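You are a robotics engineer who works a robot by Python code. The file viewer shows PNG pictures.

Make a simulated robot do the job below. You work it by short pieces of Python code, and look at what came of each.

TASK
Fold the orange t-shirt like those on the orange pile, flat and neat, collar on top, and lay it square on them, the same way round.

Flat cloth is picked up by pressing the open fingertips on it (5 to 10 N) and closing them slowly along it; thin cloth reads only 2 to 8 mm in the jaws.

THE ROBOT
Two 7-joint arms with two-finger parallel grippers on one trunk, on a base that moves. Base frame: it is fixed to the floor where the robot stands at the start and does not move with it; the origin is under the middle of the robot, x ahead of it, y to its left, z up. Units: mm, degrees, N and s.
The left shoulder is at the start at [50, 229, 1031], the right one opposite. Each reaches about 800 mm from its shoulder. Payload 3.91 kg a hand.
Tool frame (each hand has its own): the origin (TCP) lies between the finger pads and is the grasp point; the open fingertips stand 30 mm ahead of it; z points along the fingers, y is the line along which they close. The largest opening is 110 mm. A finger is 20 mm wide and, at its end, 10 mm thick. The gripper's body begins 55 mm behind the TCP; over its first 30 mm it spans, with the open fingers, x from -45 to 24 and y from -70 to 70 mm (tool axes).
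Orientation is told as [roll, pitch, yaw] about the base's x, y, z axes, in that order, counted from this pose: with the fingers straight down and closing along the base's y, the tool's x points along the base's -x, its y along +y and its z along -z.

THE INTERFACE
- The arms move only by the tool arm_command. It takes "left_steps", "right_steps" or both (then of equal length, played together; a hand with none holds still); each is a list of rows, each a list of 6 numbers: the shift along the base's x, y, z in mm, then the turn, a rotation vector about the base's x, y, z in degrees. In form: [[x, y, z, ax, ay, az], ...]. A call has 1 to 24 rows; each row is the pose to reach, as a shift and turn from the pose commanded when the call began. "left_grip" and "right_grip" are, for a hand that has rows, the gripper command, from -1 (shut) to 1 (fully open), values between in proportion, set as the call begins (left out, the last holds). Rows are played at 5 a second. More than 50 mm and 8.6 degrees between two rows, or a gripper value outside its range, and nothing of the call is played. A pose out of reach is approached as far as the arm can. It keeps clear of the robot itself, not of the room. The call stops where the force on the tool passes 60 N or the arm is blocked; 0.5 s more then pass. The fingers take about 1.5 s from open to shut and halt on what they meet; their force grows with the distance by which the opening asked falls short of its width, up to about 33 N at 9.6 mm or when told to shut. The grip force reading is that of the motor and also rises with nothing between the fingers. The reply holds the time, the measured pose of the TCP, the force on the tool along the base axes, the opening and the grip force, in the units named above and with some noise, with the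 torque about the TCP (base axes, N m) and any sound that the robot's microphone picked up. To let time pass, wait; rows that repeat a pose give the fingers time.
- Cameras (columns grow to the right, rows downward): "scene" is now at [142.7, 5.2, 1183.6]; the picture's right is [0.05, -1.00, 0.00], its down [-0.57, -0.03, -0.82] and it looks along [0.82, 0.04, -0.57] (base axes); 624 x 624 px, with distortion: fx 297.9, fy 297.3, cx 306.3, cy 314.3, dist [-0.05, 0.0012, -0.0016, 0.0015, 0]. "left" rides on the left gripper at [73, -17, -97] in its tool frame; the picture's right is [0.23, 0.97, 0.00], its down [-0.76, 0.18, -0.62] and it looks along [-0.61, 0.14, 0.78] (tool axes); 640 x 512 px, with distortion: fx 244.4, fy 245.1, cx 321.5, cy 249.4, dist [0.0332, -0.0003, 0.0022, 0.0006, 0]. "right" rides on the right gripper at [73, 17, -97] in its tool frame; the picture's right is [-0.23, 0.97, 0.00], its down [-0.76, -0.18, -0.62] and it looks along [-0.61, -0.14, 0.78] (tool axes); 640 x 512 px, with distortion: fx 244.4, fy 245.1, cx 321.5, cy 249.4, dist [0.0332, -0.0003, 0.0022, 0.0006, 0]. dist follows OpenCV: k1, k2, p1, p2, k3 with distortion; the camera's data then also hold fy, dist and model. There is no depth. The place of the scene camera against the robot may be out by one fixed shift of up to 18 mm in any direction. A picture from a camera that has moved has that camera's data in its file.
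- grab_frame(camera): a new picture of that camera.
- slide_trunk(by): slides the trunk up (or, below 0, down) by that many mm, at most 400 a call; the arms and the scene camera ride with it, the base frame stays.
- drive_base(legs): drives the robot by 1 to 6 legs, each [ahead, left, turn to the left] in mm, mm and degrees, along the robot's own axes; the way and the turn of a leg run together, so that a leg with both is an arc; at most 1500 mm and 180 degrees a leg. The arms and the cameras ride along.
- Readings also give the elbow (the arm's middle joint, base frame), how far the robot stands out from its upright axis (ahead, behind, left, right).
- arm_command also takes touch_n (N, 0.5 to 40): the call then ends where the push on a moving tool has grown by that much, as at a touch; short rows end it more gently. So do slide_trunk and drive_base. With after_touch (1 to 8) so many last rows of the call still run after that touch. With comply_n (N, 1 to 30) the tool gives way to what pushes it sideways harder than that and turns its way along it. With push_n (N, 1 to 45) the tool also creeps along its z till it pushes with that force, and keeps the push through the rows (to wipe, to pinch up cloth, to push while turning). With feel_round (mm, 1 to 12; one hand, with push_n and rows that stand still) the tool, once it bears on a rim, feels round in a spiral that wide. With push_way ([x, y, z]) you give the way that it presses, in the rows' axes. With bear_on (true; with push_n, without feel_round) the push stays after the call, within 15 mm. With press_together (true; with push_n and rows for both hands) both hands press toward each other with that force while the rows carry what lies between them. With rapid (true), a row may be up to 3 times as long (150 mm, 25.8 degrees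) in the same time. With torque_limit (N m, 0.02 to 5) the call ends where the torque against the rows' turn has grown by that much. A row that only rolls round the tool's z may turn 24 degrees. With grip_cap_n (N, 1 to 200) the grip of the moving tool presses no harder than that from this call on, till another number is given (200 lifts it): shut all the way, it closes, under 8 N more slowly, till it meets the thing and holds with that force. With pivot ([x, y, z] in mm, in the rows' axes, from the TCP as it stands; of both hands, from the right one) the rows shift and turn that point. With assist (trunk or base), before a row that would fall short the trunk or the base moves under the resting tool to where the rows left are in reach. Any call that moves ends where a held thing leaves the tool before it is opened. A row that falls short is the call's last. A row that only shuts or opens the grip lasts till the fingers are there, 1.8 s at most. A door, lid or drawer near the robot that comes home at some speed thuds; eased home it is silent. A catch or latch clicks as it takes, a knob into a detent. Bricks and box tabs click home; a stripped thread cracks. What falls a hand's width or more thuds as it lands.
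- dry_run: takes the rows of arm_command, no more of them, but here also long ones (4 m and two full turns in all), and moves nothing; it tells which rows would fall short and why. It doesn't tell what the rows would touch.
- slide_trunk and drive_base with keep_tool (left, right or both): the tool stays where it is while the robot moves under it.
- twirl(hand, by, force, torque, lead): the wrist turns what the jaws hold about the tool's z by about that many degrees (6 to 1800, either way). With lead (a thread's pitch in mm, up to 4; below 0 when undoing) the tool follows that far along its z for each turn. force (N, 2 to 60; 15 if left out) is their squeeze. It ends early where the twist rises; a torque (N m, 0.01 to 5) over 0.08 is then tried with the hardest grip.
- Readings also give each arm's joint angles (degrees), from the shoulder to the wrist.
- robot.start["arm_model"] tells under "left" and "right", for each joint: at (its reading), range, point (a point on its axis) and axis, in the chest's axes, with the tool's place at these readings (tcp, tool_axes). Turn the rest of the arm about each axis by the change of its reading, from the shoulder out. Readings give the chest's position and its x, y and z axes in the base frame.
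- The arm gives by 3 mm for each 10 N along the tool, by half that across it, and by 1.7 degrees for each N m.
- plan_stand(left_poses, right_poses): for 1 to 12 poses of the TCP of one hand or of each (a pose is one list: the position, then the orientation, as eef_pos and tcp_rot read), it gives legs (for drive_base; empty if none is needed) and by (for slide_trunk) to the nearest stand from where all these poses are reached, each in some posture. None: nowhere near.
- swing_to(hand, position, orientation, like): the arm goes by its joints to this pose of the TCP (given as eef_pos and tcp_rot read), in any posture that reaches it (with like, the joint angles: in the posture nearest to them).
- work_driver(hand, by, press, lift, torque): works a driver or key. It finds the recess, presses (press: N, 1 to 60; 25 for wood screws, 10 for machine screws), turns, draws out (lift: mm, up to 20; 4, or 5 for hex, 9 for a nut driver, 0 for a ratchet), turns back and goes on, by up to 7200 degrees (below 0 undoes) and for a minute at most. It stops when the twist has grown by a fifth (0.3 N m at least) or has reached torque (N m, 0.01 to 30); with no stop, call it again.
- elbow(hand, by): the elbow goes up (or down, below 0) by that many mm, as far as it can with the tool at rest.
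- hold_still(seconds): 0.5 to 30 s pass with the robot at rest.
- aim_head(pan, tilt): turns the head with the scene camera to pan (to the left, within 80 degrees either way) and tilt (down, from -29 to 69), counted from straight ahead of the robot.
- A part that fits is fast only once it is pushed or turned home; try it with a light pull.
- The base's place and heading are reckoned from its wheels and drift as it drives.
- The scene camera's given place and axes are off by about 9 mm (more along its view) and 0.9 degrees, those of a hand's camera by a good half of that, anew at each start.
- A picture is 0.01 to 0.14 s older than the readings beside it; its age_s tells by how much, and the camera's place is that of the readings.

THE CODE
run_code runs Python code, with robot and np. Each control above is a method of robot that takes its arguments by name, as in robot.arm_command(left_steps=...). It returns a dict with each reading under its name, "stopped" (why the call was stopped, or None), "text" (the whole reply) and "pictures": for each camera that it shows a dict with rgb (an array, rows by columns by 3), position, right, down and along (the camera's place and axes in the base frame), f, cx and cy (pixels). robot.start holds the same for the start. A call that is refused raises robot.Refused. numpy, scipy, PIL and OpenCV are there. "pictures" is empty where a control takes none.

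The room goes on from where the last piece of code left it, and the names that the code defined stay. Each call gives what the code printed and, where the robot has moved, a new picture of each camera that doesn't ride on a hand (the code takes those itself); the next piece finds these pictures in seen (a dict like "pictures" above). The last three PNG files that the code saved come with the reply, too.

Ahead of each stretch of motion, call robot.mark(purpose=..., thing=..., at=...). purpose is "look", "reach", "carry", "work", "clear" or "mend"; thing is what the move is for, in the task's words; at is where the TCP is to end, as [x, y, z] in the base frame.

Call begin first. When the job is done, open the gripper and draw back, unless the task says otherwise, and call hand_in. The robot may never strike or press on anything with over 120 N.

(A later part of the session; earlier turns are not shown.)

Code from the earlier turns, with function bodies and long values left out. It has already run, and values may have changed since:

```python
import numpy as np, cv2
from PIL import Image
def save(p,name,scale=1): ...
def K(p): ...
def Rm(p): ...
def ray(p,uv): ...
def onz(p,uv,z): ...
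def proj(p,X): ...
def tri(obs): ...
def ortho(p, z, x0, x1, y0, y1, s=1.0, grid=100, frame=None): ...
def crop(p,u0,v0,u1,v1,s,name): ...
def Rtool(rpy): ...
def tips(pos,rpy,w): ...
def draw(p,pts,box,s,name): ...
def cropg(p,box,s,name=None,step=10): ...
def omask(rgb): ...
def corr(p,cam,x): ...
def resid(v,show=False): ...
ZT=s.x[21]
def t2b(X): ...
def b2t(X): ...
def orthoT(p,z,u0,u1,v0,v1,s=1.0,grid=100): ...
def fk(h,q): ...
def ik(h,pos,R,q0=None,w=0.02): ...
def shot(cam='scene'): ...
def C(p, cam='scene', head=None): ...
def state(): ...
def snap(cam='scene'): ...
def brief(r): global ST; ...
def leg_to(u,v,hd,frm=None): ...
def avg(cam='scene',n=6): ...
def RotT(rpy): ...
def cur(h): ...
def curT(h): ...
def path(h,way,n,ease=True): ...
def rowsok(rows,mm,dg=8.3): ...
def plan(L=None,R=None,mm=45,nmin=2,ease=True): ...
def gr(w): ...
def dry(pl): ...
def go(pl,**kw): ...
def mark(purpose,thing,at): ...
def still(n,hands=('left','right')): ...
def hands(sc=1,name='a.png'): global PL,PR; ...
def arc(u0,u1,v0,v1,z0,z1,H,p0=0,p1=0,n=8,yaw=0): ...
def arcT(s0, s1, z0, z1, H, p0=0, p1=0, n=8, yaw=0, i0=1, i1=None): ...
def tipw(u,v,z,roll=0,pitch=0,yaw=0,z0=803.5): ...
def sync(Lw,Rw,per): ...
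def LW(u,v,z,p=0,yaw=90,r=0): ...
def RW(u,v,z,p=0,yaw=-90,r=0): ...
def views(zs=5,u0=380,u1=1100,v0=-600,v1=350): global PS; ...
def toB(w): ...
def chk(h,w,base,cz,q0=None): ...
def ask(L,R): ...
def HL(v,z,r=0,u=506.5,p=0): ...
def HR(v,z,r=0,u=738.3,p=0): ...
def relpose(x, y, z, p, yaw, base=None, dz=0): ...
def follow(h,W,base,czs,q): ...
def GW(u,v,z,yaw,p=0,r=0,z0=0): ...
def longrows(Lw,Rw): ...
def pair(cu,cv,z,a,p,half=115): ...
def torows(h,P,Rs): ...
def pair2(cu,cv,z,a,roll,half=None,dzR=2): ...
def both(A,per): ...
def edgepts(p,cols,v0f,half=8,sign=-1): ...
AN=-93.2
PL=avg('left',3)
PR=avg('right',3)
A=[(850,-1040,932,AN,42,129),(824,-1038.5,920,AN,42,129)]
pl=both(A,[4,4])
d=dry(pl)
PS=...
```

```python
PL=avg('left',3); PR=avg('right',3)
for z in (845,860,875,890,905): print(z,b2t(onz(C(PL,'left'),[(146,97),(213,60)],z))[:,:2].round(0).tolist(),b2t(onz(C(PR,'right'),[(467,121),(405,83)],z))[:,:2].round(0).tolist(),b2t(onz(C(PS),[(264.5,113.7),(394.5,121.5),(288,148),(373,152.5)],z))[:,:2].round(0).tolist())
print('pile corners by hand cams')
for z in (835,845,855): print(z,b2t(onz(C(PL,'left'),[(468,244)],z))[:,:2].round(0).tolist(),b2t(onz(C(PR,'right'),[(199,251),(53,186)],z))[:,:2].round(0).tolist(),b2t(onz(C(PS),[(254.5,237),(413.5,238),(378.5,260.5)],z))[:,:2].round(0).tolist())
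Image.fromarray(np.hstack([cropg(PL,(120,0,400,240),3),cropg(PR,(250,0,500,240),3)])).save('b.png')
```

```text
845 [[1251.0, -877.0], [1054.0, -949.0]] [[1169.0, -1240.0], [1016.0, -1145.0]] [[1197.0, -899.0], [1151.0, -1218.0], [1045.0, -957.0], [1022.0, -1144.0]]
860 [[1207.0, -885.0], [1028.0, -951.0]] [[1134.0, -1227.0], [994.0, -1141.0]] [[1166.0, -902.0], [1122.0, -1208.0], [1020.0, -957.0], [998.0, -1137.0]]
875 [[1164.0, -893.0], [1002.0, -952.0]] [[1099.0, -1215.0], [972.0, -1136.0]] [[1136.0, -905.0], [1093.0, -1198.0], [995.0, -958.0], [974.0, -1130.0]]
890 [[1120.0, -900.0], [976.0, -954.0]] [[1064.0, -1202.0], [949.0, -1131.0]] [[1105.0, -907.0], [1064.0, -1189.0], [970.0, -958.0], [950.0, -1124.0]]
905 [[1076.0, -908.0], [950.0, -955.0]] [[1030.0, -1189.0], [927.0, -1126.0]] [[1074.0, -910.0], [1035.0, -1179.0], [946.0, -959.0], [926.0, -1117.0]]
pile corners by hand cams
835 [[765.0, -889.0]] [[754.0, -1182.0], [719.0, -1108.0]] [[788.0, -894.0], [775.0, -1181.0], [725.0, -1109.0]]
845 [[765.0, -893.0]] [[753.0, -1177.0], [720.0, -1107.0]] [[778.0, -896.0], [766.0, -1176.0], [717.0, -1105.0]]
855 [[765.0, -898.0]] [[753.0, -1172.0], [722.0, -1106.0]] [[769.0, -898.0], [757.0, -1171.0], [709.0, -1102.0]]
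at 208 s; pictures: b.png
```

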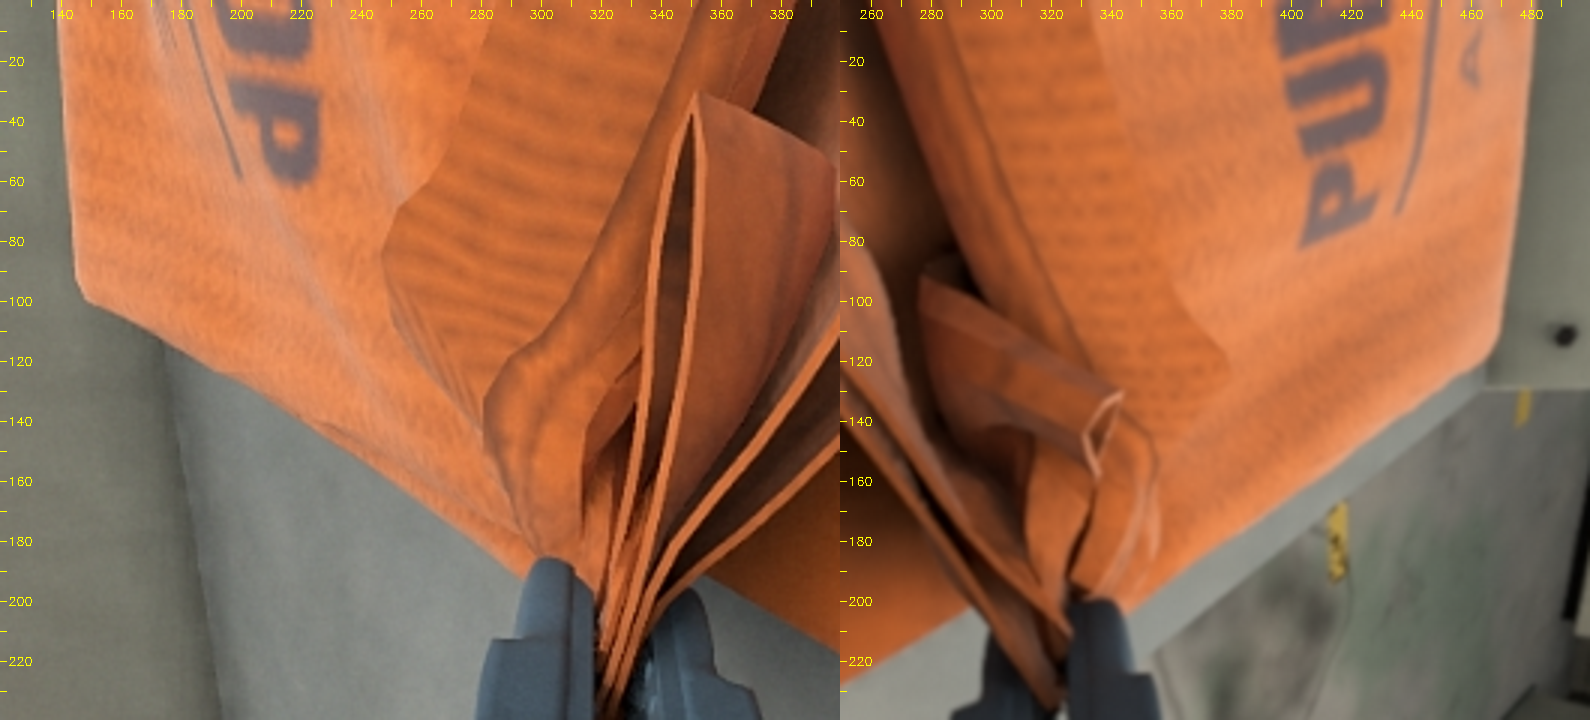

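```python
A=[(800,-1037,912,AN,42,129)]
pl=both(A,[5]); d=dry(pl)
def far():
    for z in (860,875,890,905): pass
if 'short' not in d['text']:
    go(pl); hands(); PS=avg(); Image.fromarray(orthoT(C(PS),ZT+70,620,1180,-1300,-800,1.8,50)).save('b.png'); cropg(PS,(230,100,450,290),5,'c.png')
```

```text
rows ok [np.True_, np.True_]
rows 5 every row is in reach
t 209.9 stopped None
  left [ 787.3 -907.8  934. ] [-42.   -0.1  87.2] F [1.0, -1.6, -0.8] w 7.3 gf 17.1 [102.0, 25.3, -112.9, 113.7, -131.3, 72.1, 10.8]
  right [  772.3 -1165.    935.4] [ 41.8  -0.2 -93.1] F [0.0, 0.6, -0.2] w 4.6 gf 32.8 [98.8, 51.1, -110.3, 122.6, -135.9, 67.3, -4.3]
  base [ 284.3 -952.1] -2.5 chest z 1126.5 out [530.0, 300.0, 410.0, 520.0]
at 211 s; pictures: scene, a.png, b.png, c.png
```

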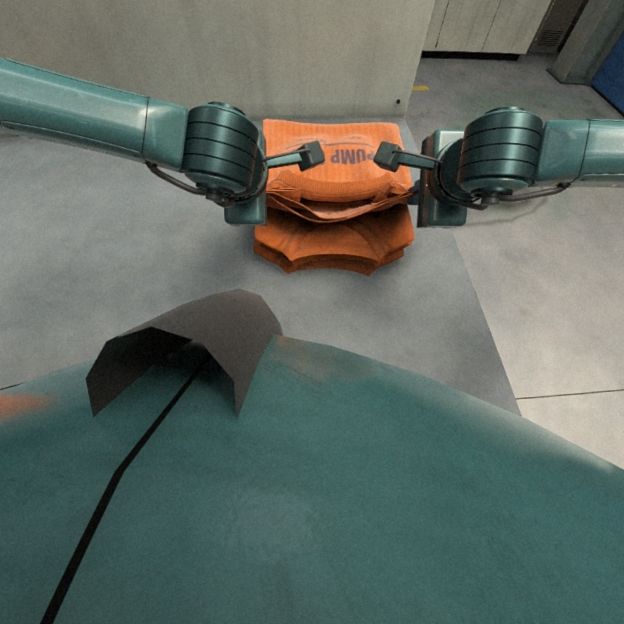

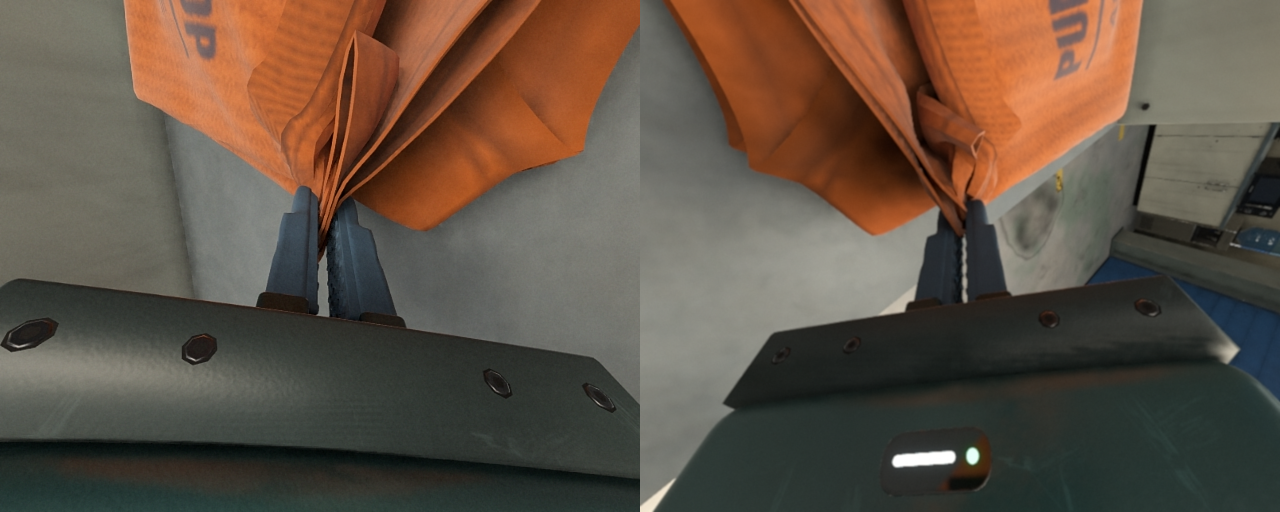

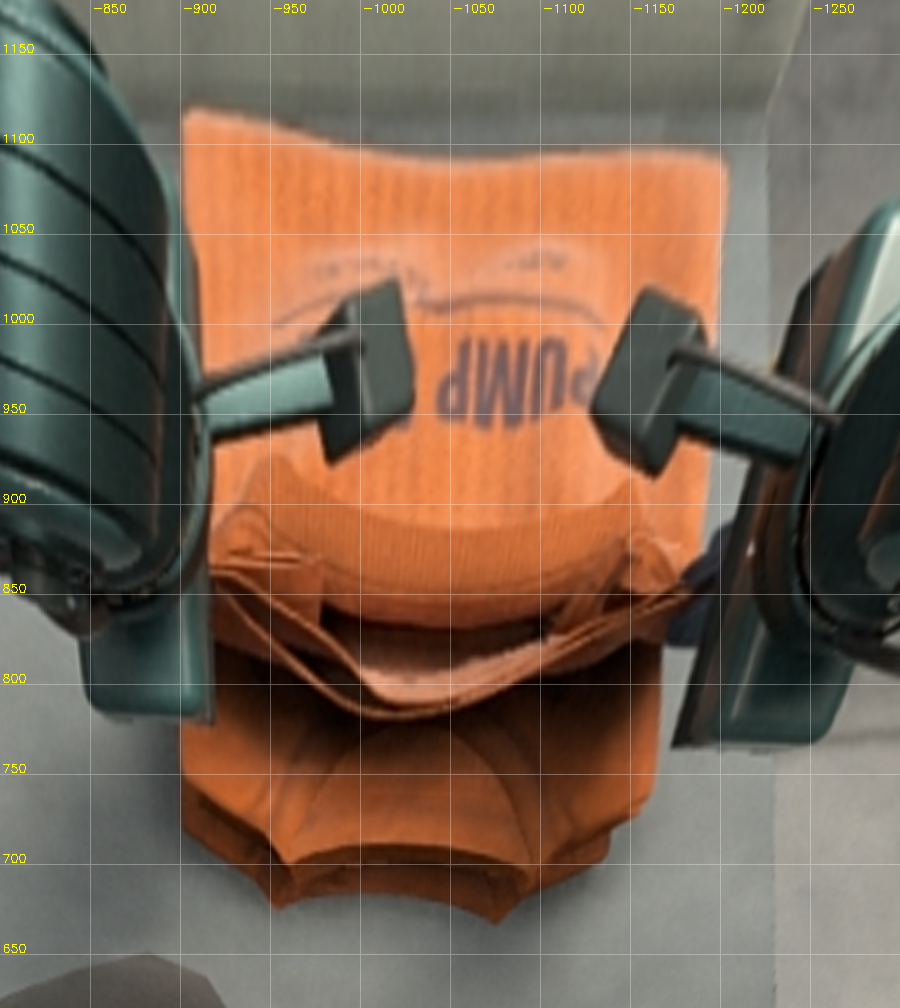

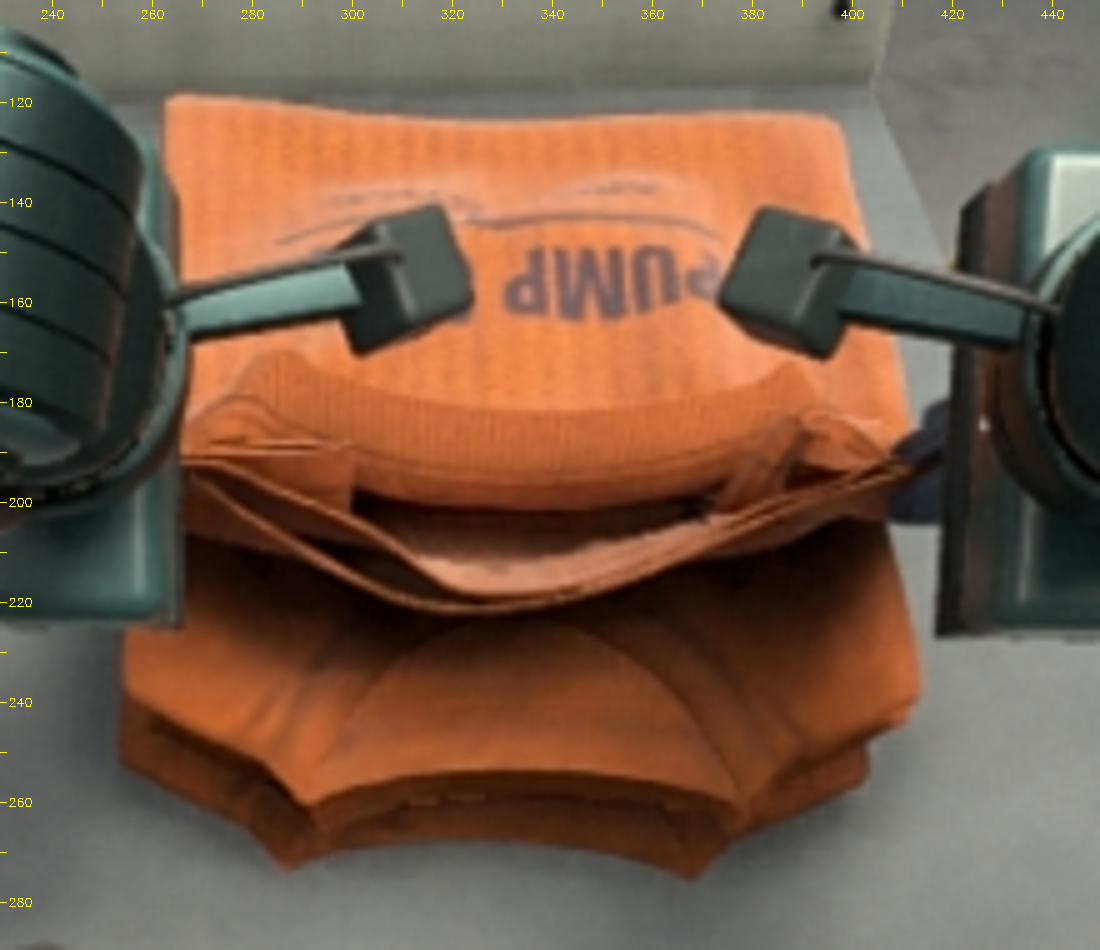

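```python
PL=avg('left',3); PR=avg('right',3)
for z in (860,875,890,905): print(z,b2t(onz(C(PL,'left'),[(135,95),(203,57)],z))[:,:2].round(0).tolist(),b2t(onz(C(PR,'right'),[(481,117),(417,79)],z))[:,:2].round(0).tolist(),b2t(onz(C(PS),[(263,119),(397,123.5),(330,124),(373,159)],z))[:,:2].round(0).tolist())
Image.fromarray(np.hstack([cropg(PL,(110,0,400,240),3),cropg(PR,(250,0,520,240),3)])).save('b.png')
Image.fromarray(np.hstack([cropg(PL,(320,0,640,260),2),cropg(PR,(0,0,320,260),2)])).save('c.png')
```

```text
860 [[1199.0, -880.0], [1007.0, -950.0]] [[1130.0, -1229.0], [975.0, -1139.0]] [[1142.0, -899.0], [1113.0, -1212.0], [1113.0, -1055.0], [975.0, -1134.0]]
875 [[1152.0, -889.0], [979.0, -951.0]] [[1092.0, -1215.0], [951.0, -1134.0]] [[1112.0, -902.0], [1085.0, -1203.0], [1085.0, -1052.0], [952.0, -1127.0]]
890 [[1104.0, -898.0], [951.0, -953.0]] [[1053.0, -1202.0], [927.0, -1129.0]] [[1083.0, -905.0], [1056.0, -1193.0], [1056.0, -1048.0], [929.0, -1120.0]]
905 [[1056.0, -907.0], [923.0, -955.0]] [[1015.0, -1188.0], [904.0, -1124.0]] [[1053.0, -908.0], [1028.0, -1183.0], [1028.0, -1045.0], [906.0, -1114.0]]
at 211 s; pictures: b.png, c.png
```

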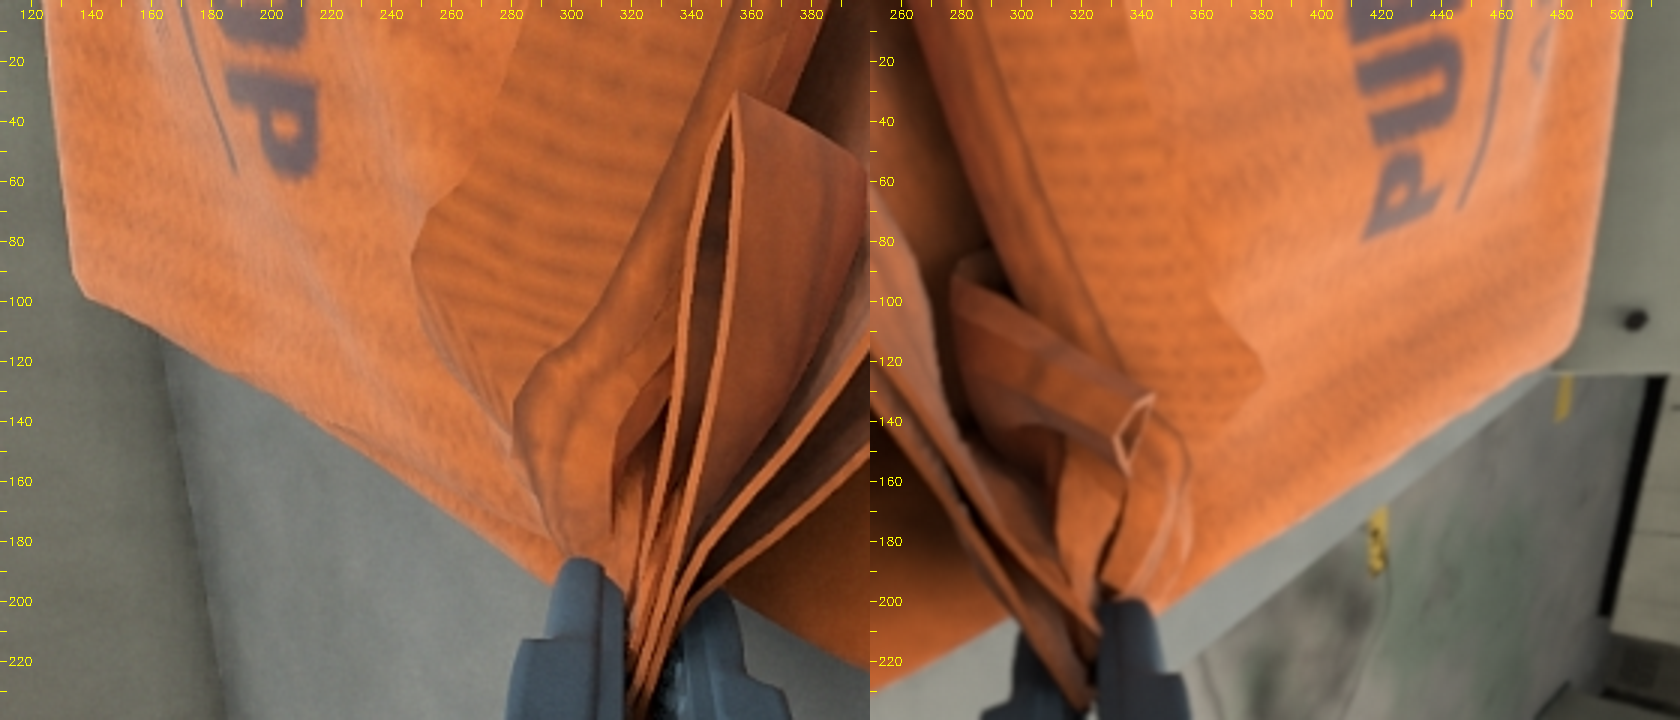

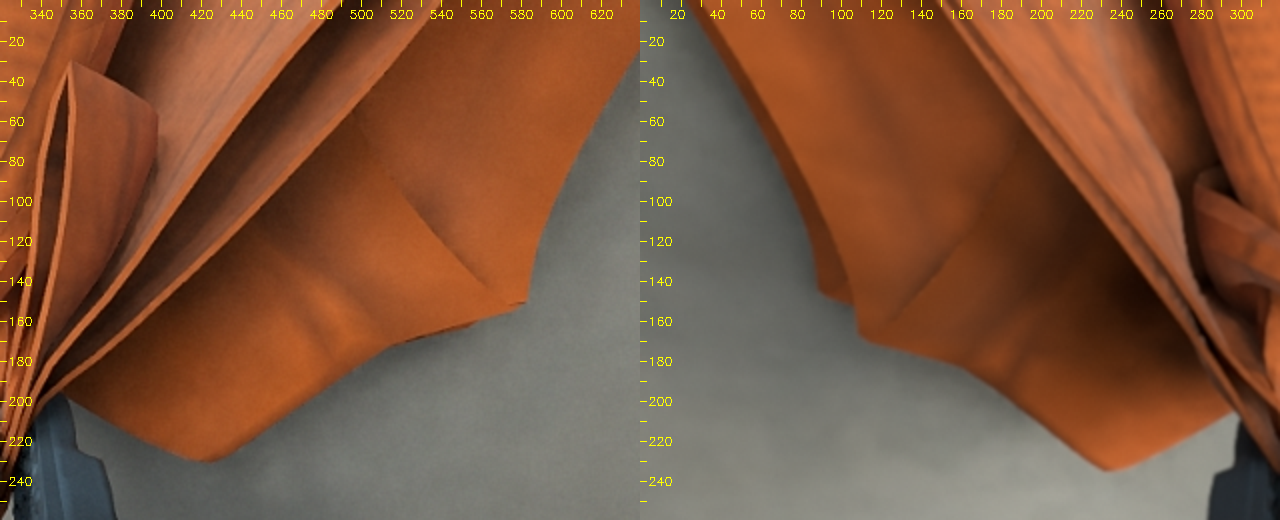

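```python
A=[(802,-1037,896,AN,50,129),(803,-1037,882,AN,57,129)]
pl=both(A,[3,3]); d=dry(pl)
if 'short' not in d['text']:
    go(pl); hands(name='c.png')
    if abs(ST['left_ft_force'][2])<4 and abs(ST['right_ft_force'][2])<4:
        mark("clear","folded orange t-shirt",(778,-1037,898))
        go(still(4),left_grip=gr(34),right_grip=gr(34)); hands(); PS=avg(); cropg(PS,(230,100,450,290),5,'b.png')
```

```text
rows ok [np.True_, np.True_]
rows 6 right hand would fall short: row 6 (row 6: joint 5 at its end (1 is at the shoulder); short by 4.0 mm and 1.0 degrees; another posture of the arm reaches the last pose; with assist the robot looks for a place from which the rows are in reach)
at 211 s; pictures: scene
```

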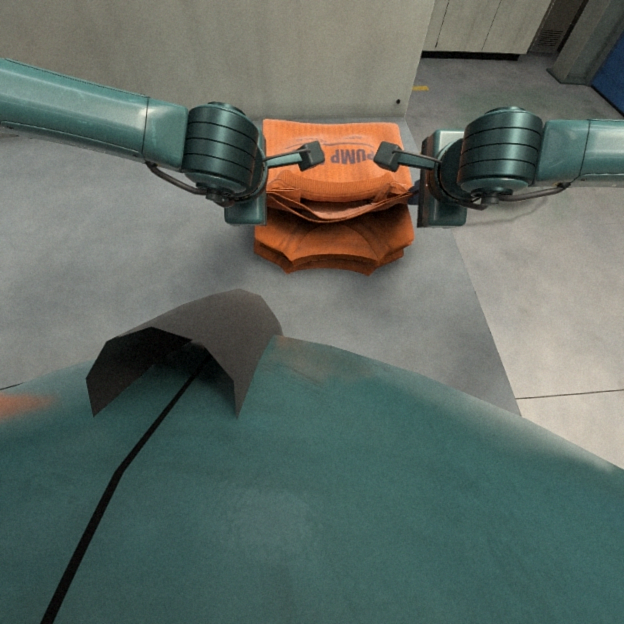

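```python
A=[(802,-1037,896,AN,47,129),(803,-1037,882,AN,50,129)]
pl=both(A,[3,3]); d=dry(pl)
if 'short' not in d['text']:
    go(pl); hands(name='c.png')
    if abs(ST['left_ft_force'][2])<4 and abs(ST['right_ft_force'][2])<4:
        mark("clear","folded orange t-shirt",(778,-1037,898))
        go(still(4),left_grip=gr(34),right_grip=gr(34)); hands(); PS=avg(); cropg(PS,(230,100,450,290),5,'b.png')
```

```text
rows ok [np.True_, np.True_]
rows 6 every row is in reach
t 213.7 stopped None
  left [ 787. -907.  901.] [-49.9   0.3  86.7] F [-0.1, -1.7, 0.2] w 7.3 gf 17.6 [97.5, 24.0, -118.0, 115.2, -147.4, 73.7, 20.2]
  right [  772.7 -1164.1   904. ] [ 50.3   0.2 -93.1] F [-0.6, 0.2, 0.4] w 4.6 gf 33.4 [92.4, 50.9, -113.7, 124.1, -155.3, 66.8, 6.0]
  base [ 284.3 -952.1] -2.5 chest z 1125.4 out [530.0, 300.0, 400.0, 520.0]
t 215.3 stopped None
  left [ 787.1 -907.1  900.9] [-49.9   0.3  86.7] F [0.6, -1.2, 0.8] w 34.0 gf 0.0 [97.5, 24.0, -118.0, 115.2, -147.4, 73.7, 20.2]
  right [  772.7 -1164.2   904.1] [ 50.3   0.2 -93.1] F [-0.4, 0.0, 0.1] w 33.7 gf 0.0 [92.4, 50.9, -113.7, 124.1, -155.3, 66.8, 6.0]
  base [ 284.3 -952.1] -2.5 chest z 1125.4 out [540.0, 300.0, 400.0, 520.0]
at 216 s; pictures: scene, c.png, a.png, b.png
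```

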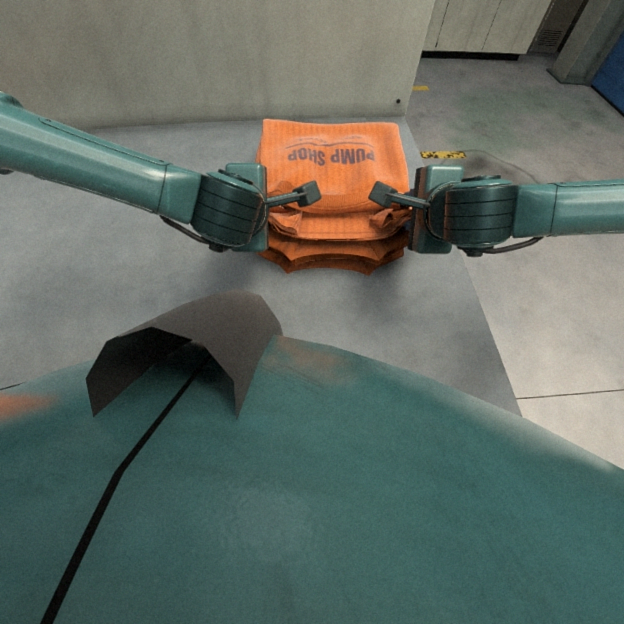

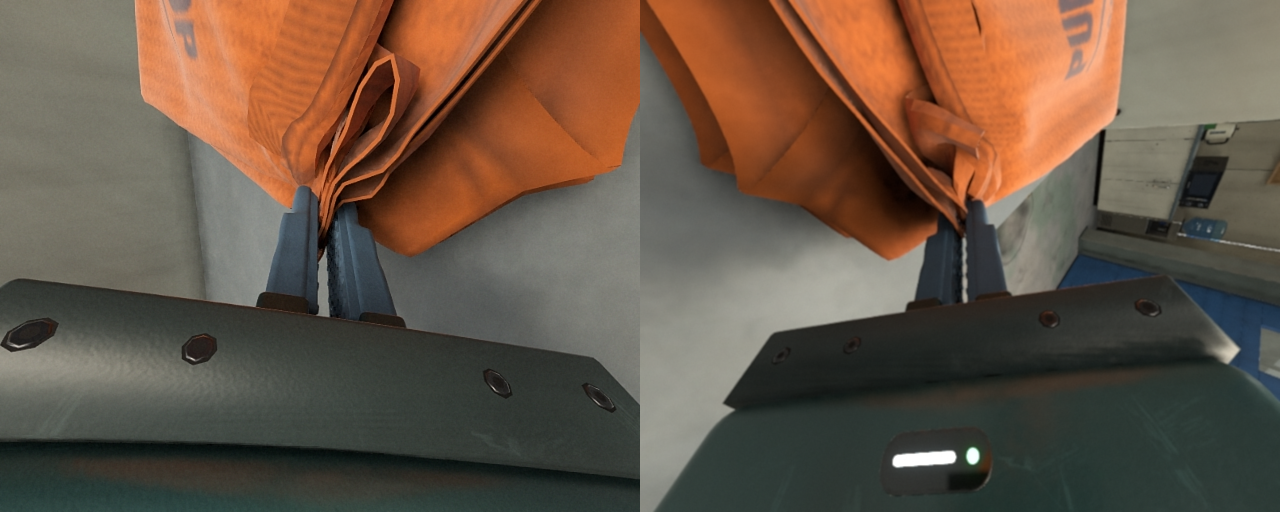

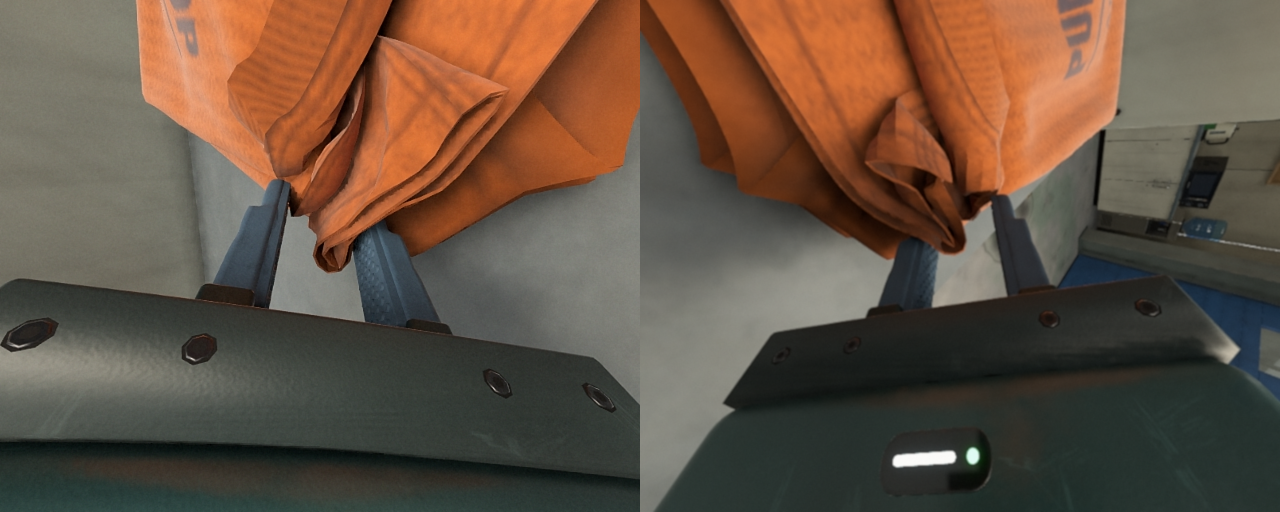

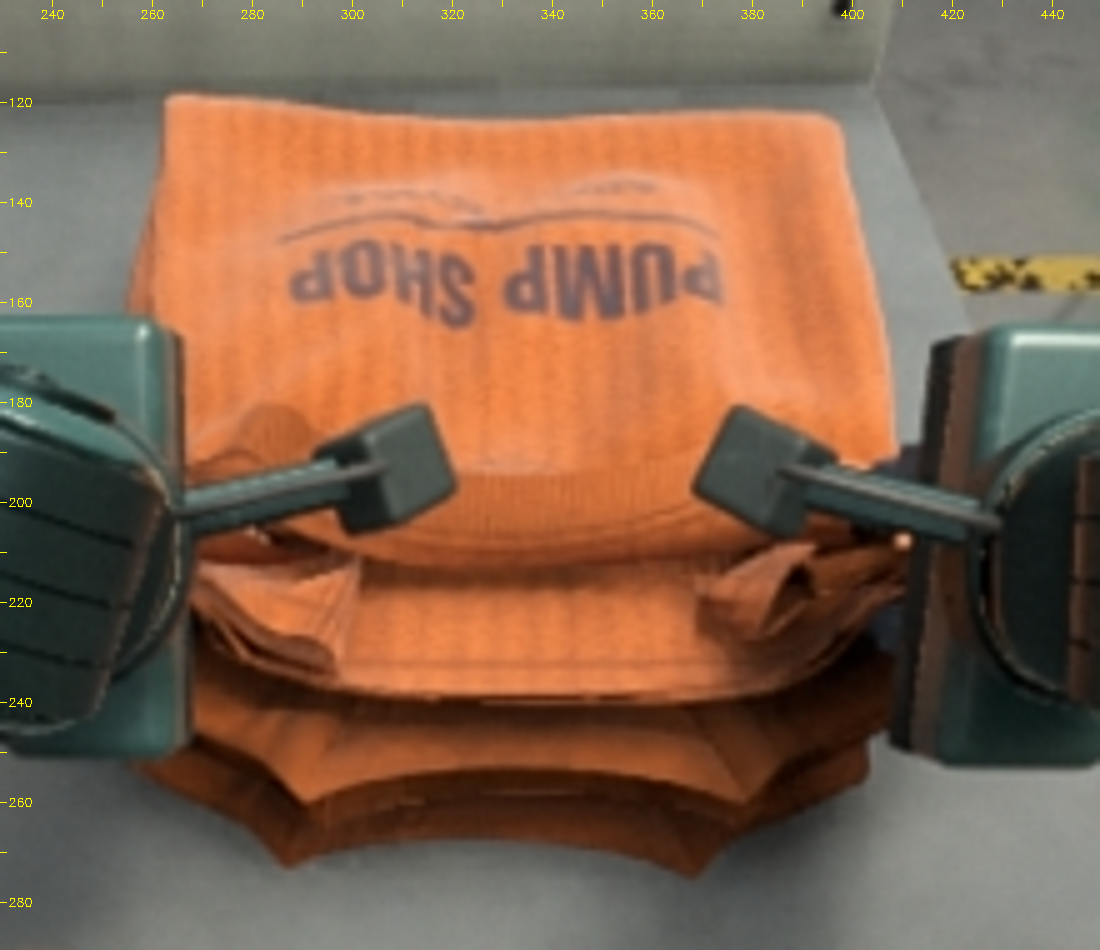

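```python
A=[(770,-1035,882,AN,42,129),(735,-1033,883,AN,34,130),(700,-1031,905,AN,26,140),(690,-1030,950,AN,22,165)]
pl=both(A,[4,4,3,3]); d=dry(pl)
mark("clear","folded orange t-shirt",(680,-1030,978))
if 'short' not in d['text']:
    go(pl); hands(); PS=avg(); cropg(PS,(230,100,450,290),5,'b.png'); Image.fromarray(orthoT(C(PS),ZT+70,620,1180,-1300,-800,1.8,50)).save('c.png')
```

```text
rows ok [np.True_, np.True_]
rows 14 every row is in reach
t 219.3 stopped None
  left [ 688.5 -864.1  977.8] [-22.1   0.1  86.4] F [0.3, -0.9, -0.6] w 34.3 gf 0.1 [110.0, 36.8, -104.7, 127.3, -101.2, 78.0, 0.9]
  right [  669.5 -1194.1   979.6] [ 22.1   0.1 -93.2] F [-0.4, -0.1, -0.2] w 33.7 gf 0.1 [109.9, 63.5, -105.1, 133.6, -102.7, 78.5, -17.9]
  base [ 284.3 -952.1] -2.5 chest z 1125.1 out [440.0, 300.0, 460.0, 560.0]
at 219 s; pictures: scene, a.png, b.png, c.png
```

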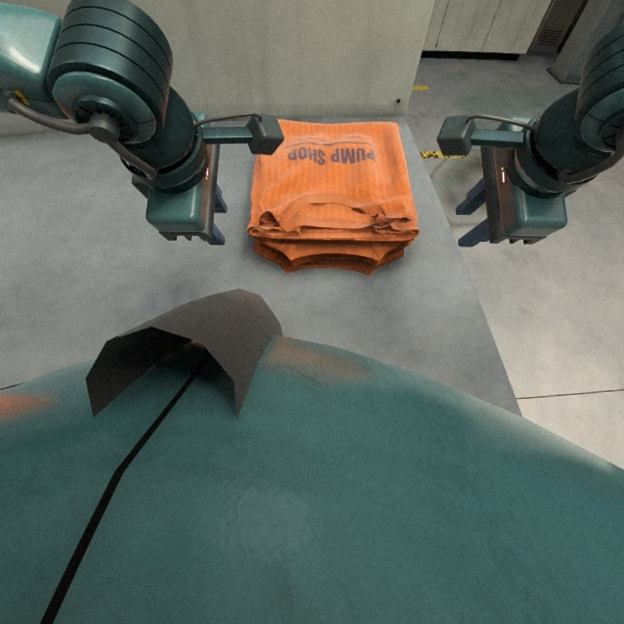

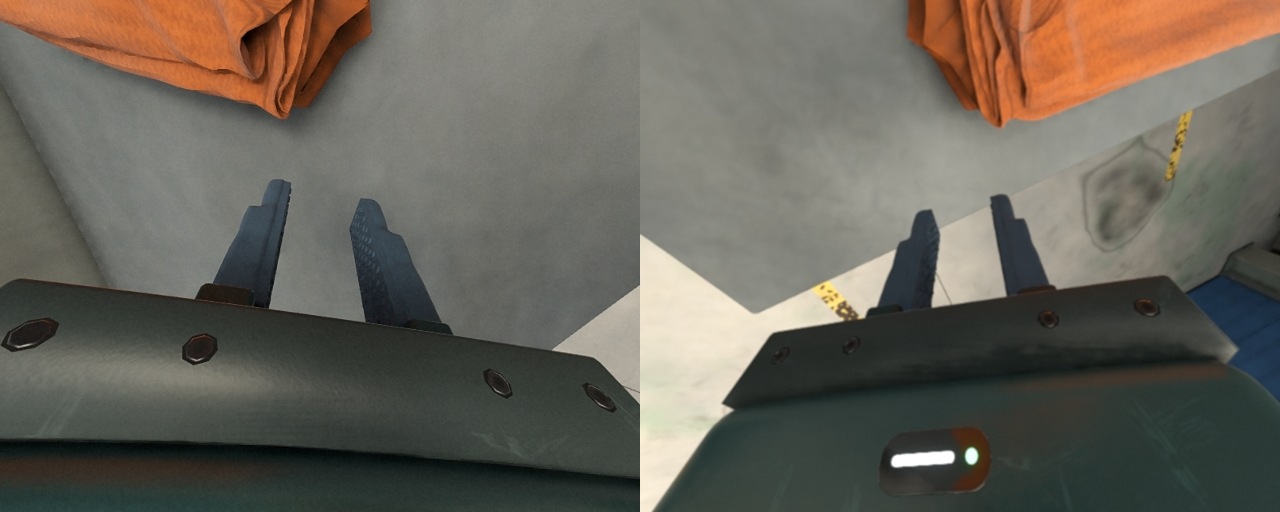

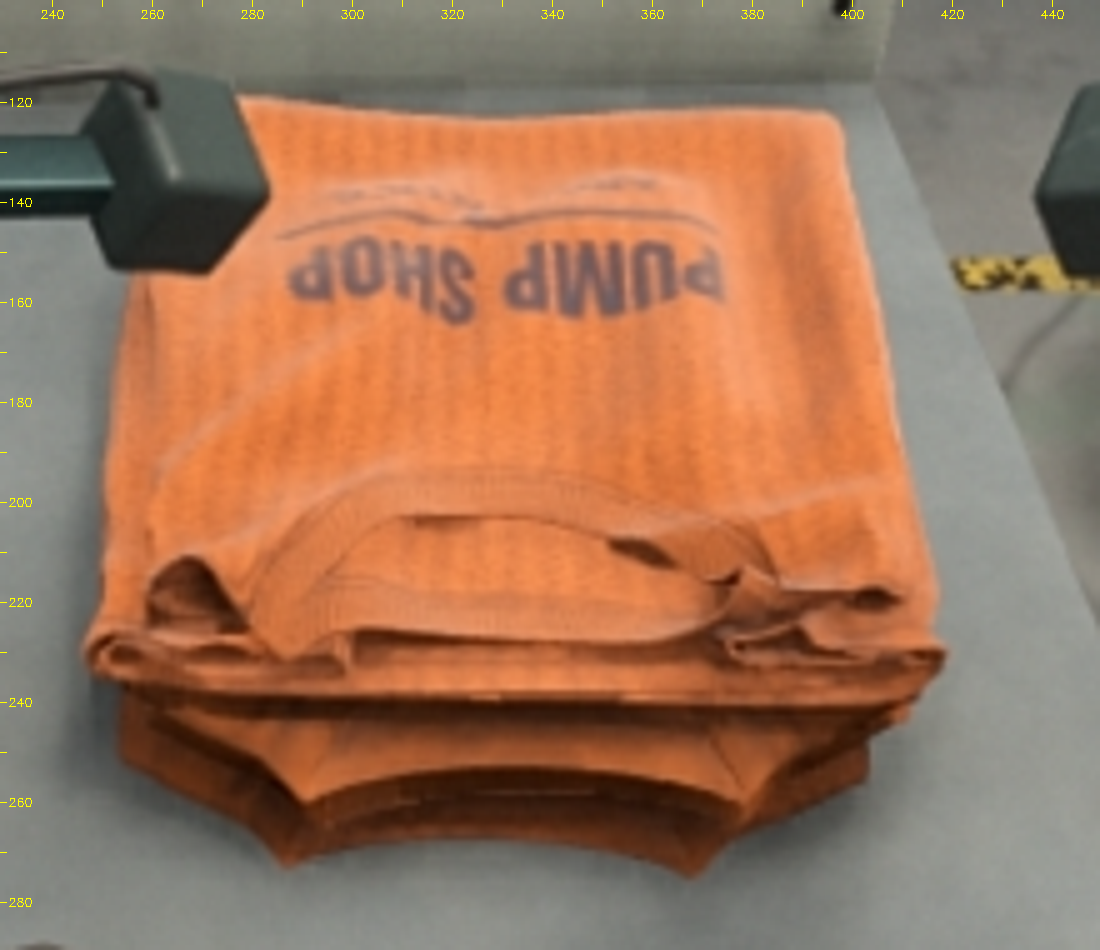

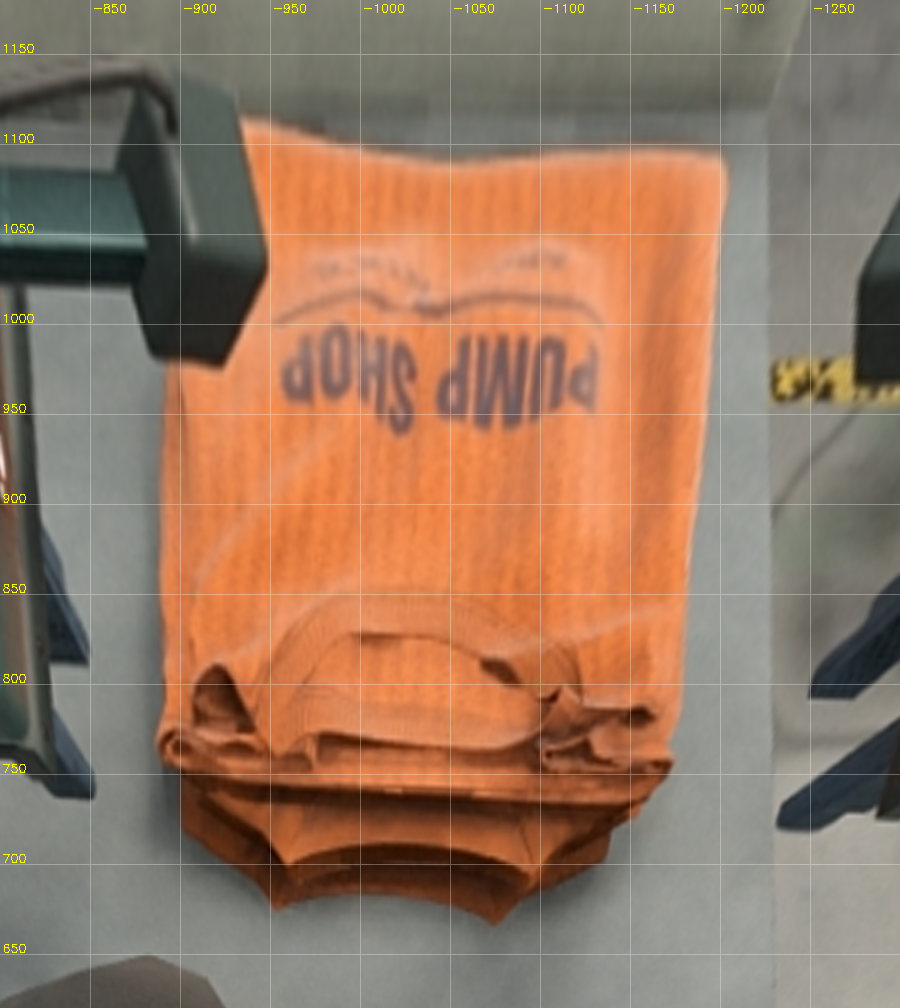

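```python
PL=avg('left',6); PR=avg('right',6); PS=avg('scene',8)
cropg(PL,(100,0,400,135),4,'a.png'); cropg(PR,(250,0,550,140),4,'b.png'); cropg(PS,(243,185,425,250),8,'c.png')
```

```text
at 219 s; pictures: a.png, b.png, c.png
```

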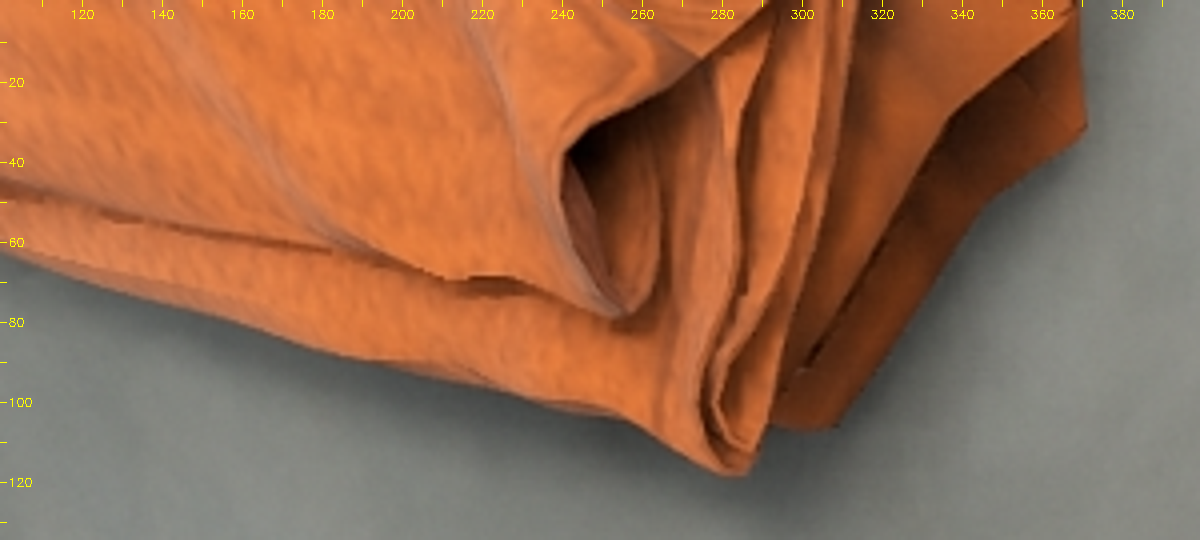

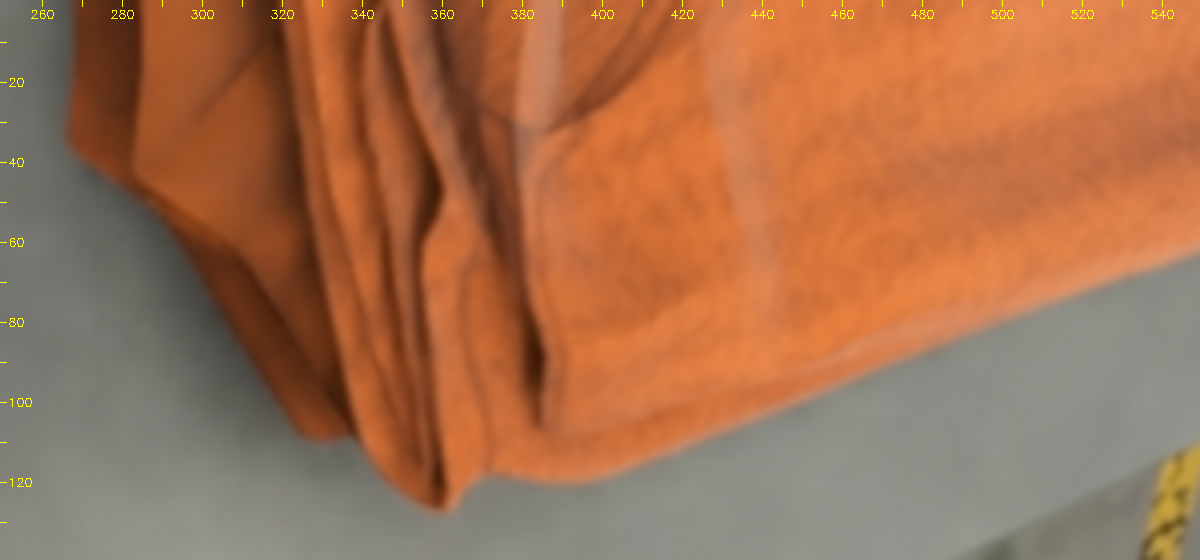

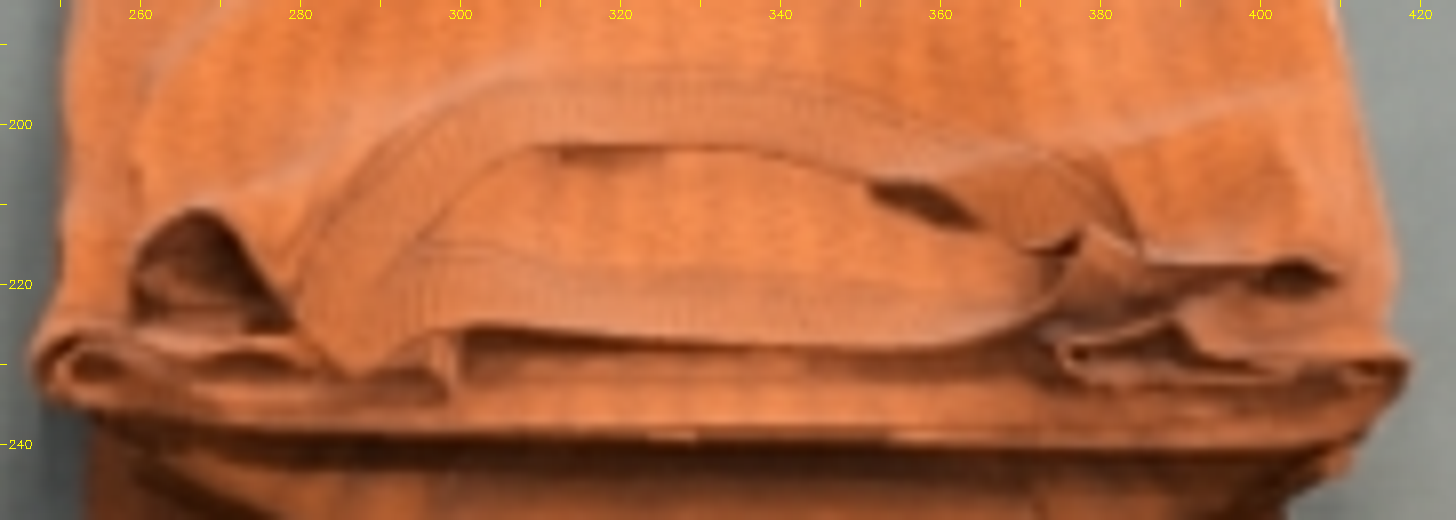

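```python
PS=avg('scene',6)
from PIL import Image
im=Image.fromarray(PS['rgb'].astype(np.uint8))
im.crop((200,60,470,290)).resize((1080,920),Image.LANCZOS).save('s1.png')
im.save('s0.png')
hands()
```

```text
at 219 s; pictures: s1.png, s0.png, a.png
```

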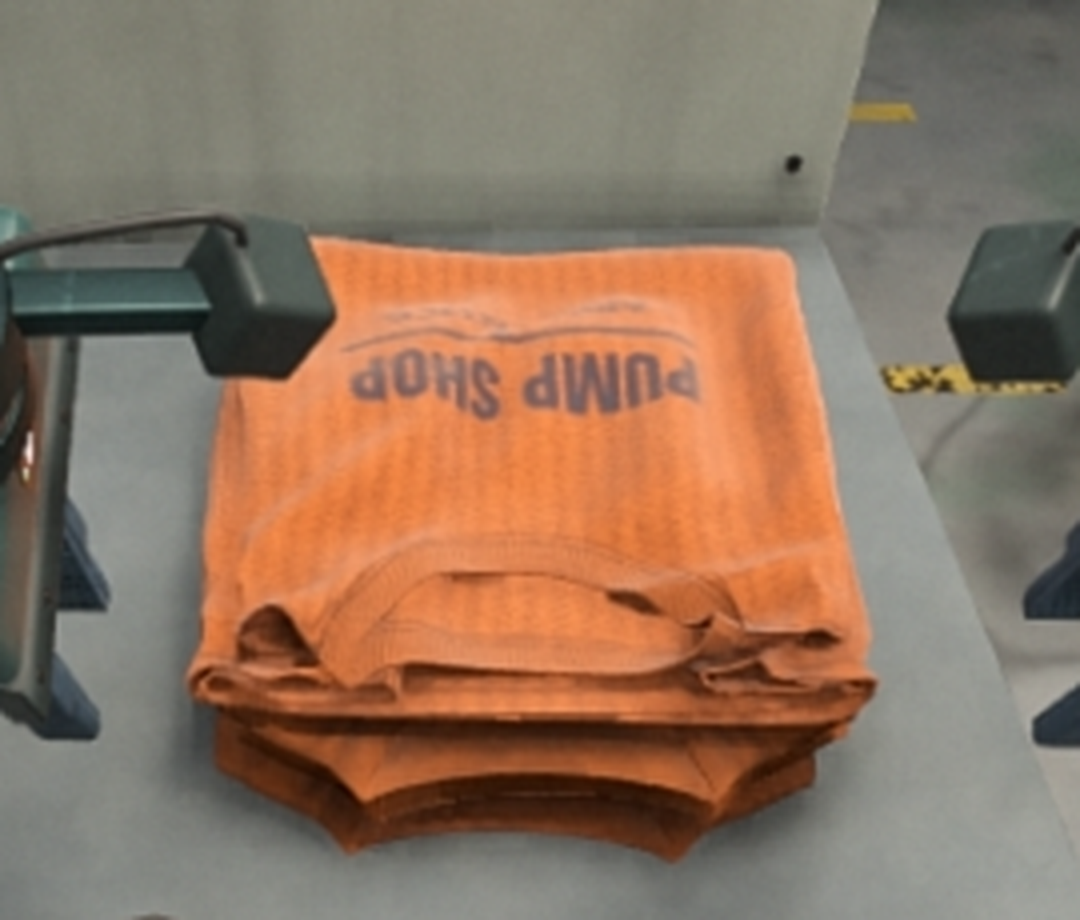

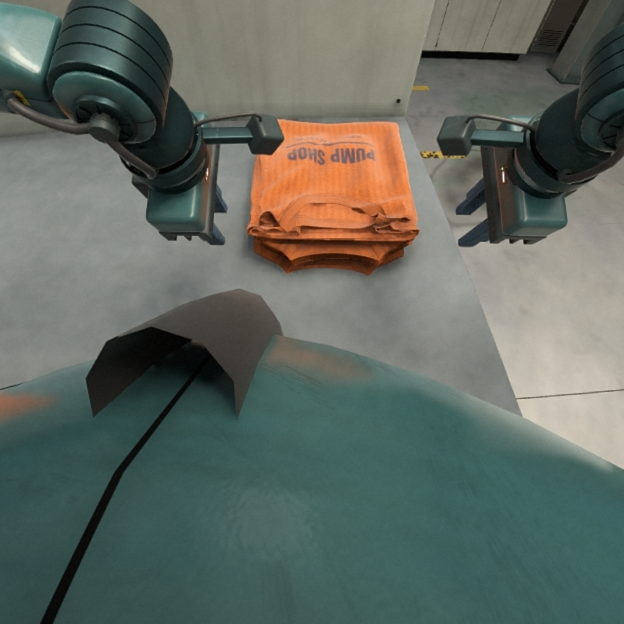

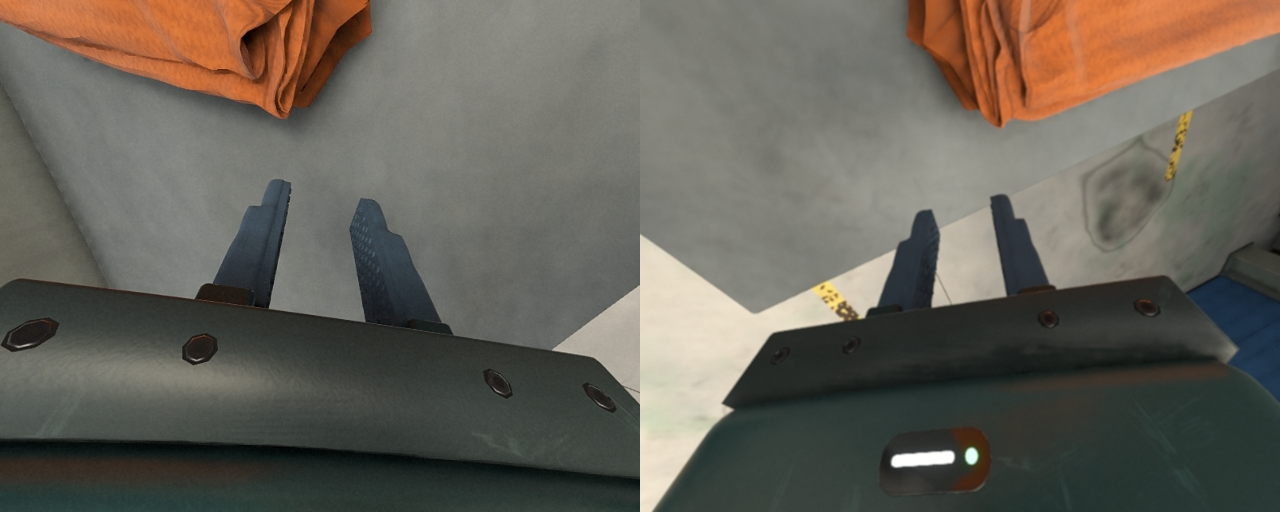

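```python
PS=avg('scene',12)
a=cropg(PS,(240,180,335,280),10); b=cropg(PS,(335,180,430,280),10)
Image.fromarray(np.hstack([a,b])).save('s1.png')
PL=avg('left',6); PR=avg('right',6)
a=cropg(PL,(180,0,390,130),5); b=cropg(PR,(250,0,460,130),5)
Image.fromarray(np.vstack([a,b])).save('s2.png')
Image.fromarray(orthoT(C(PS),868,680,1120,-1240,-840,2.4,50)).save('s3.png')
```

```text
at 219 s; pictures: s1.png, s2.png, s3.png
```

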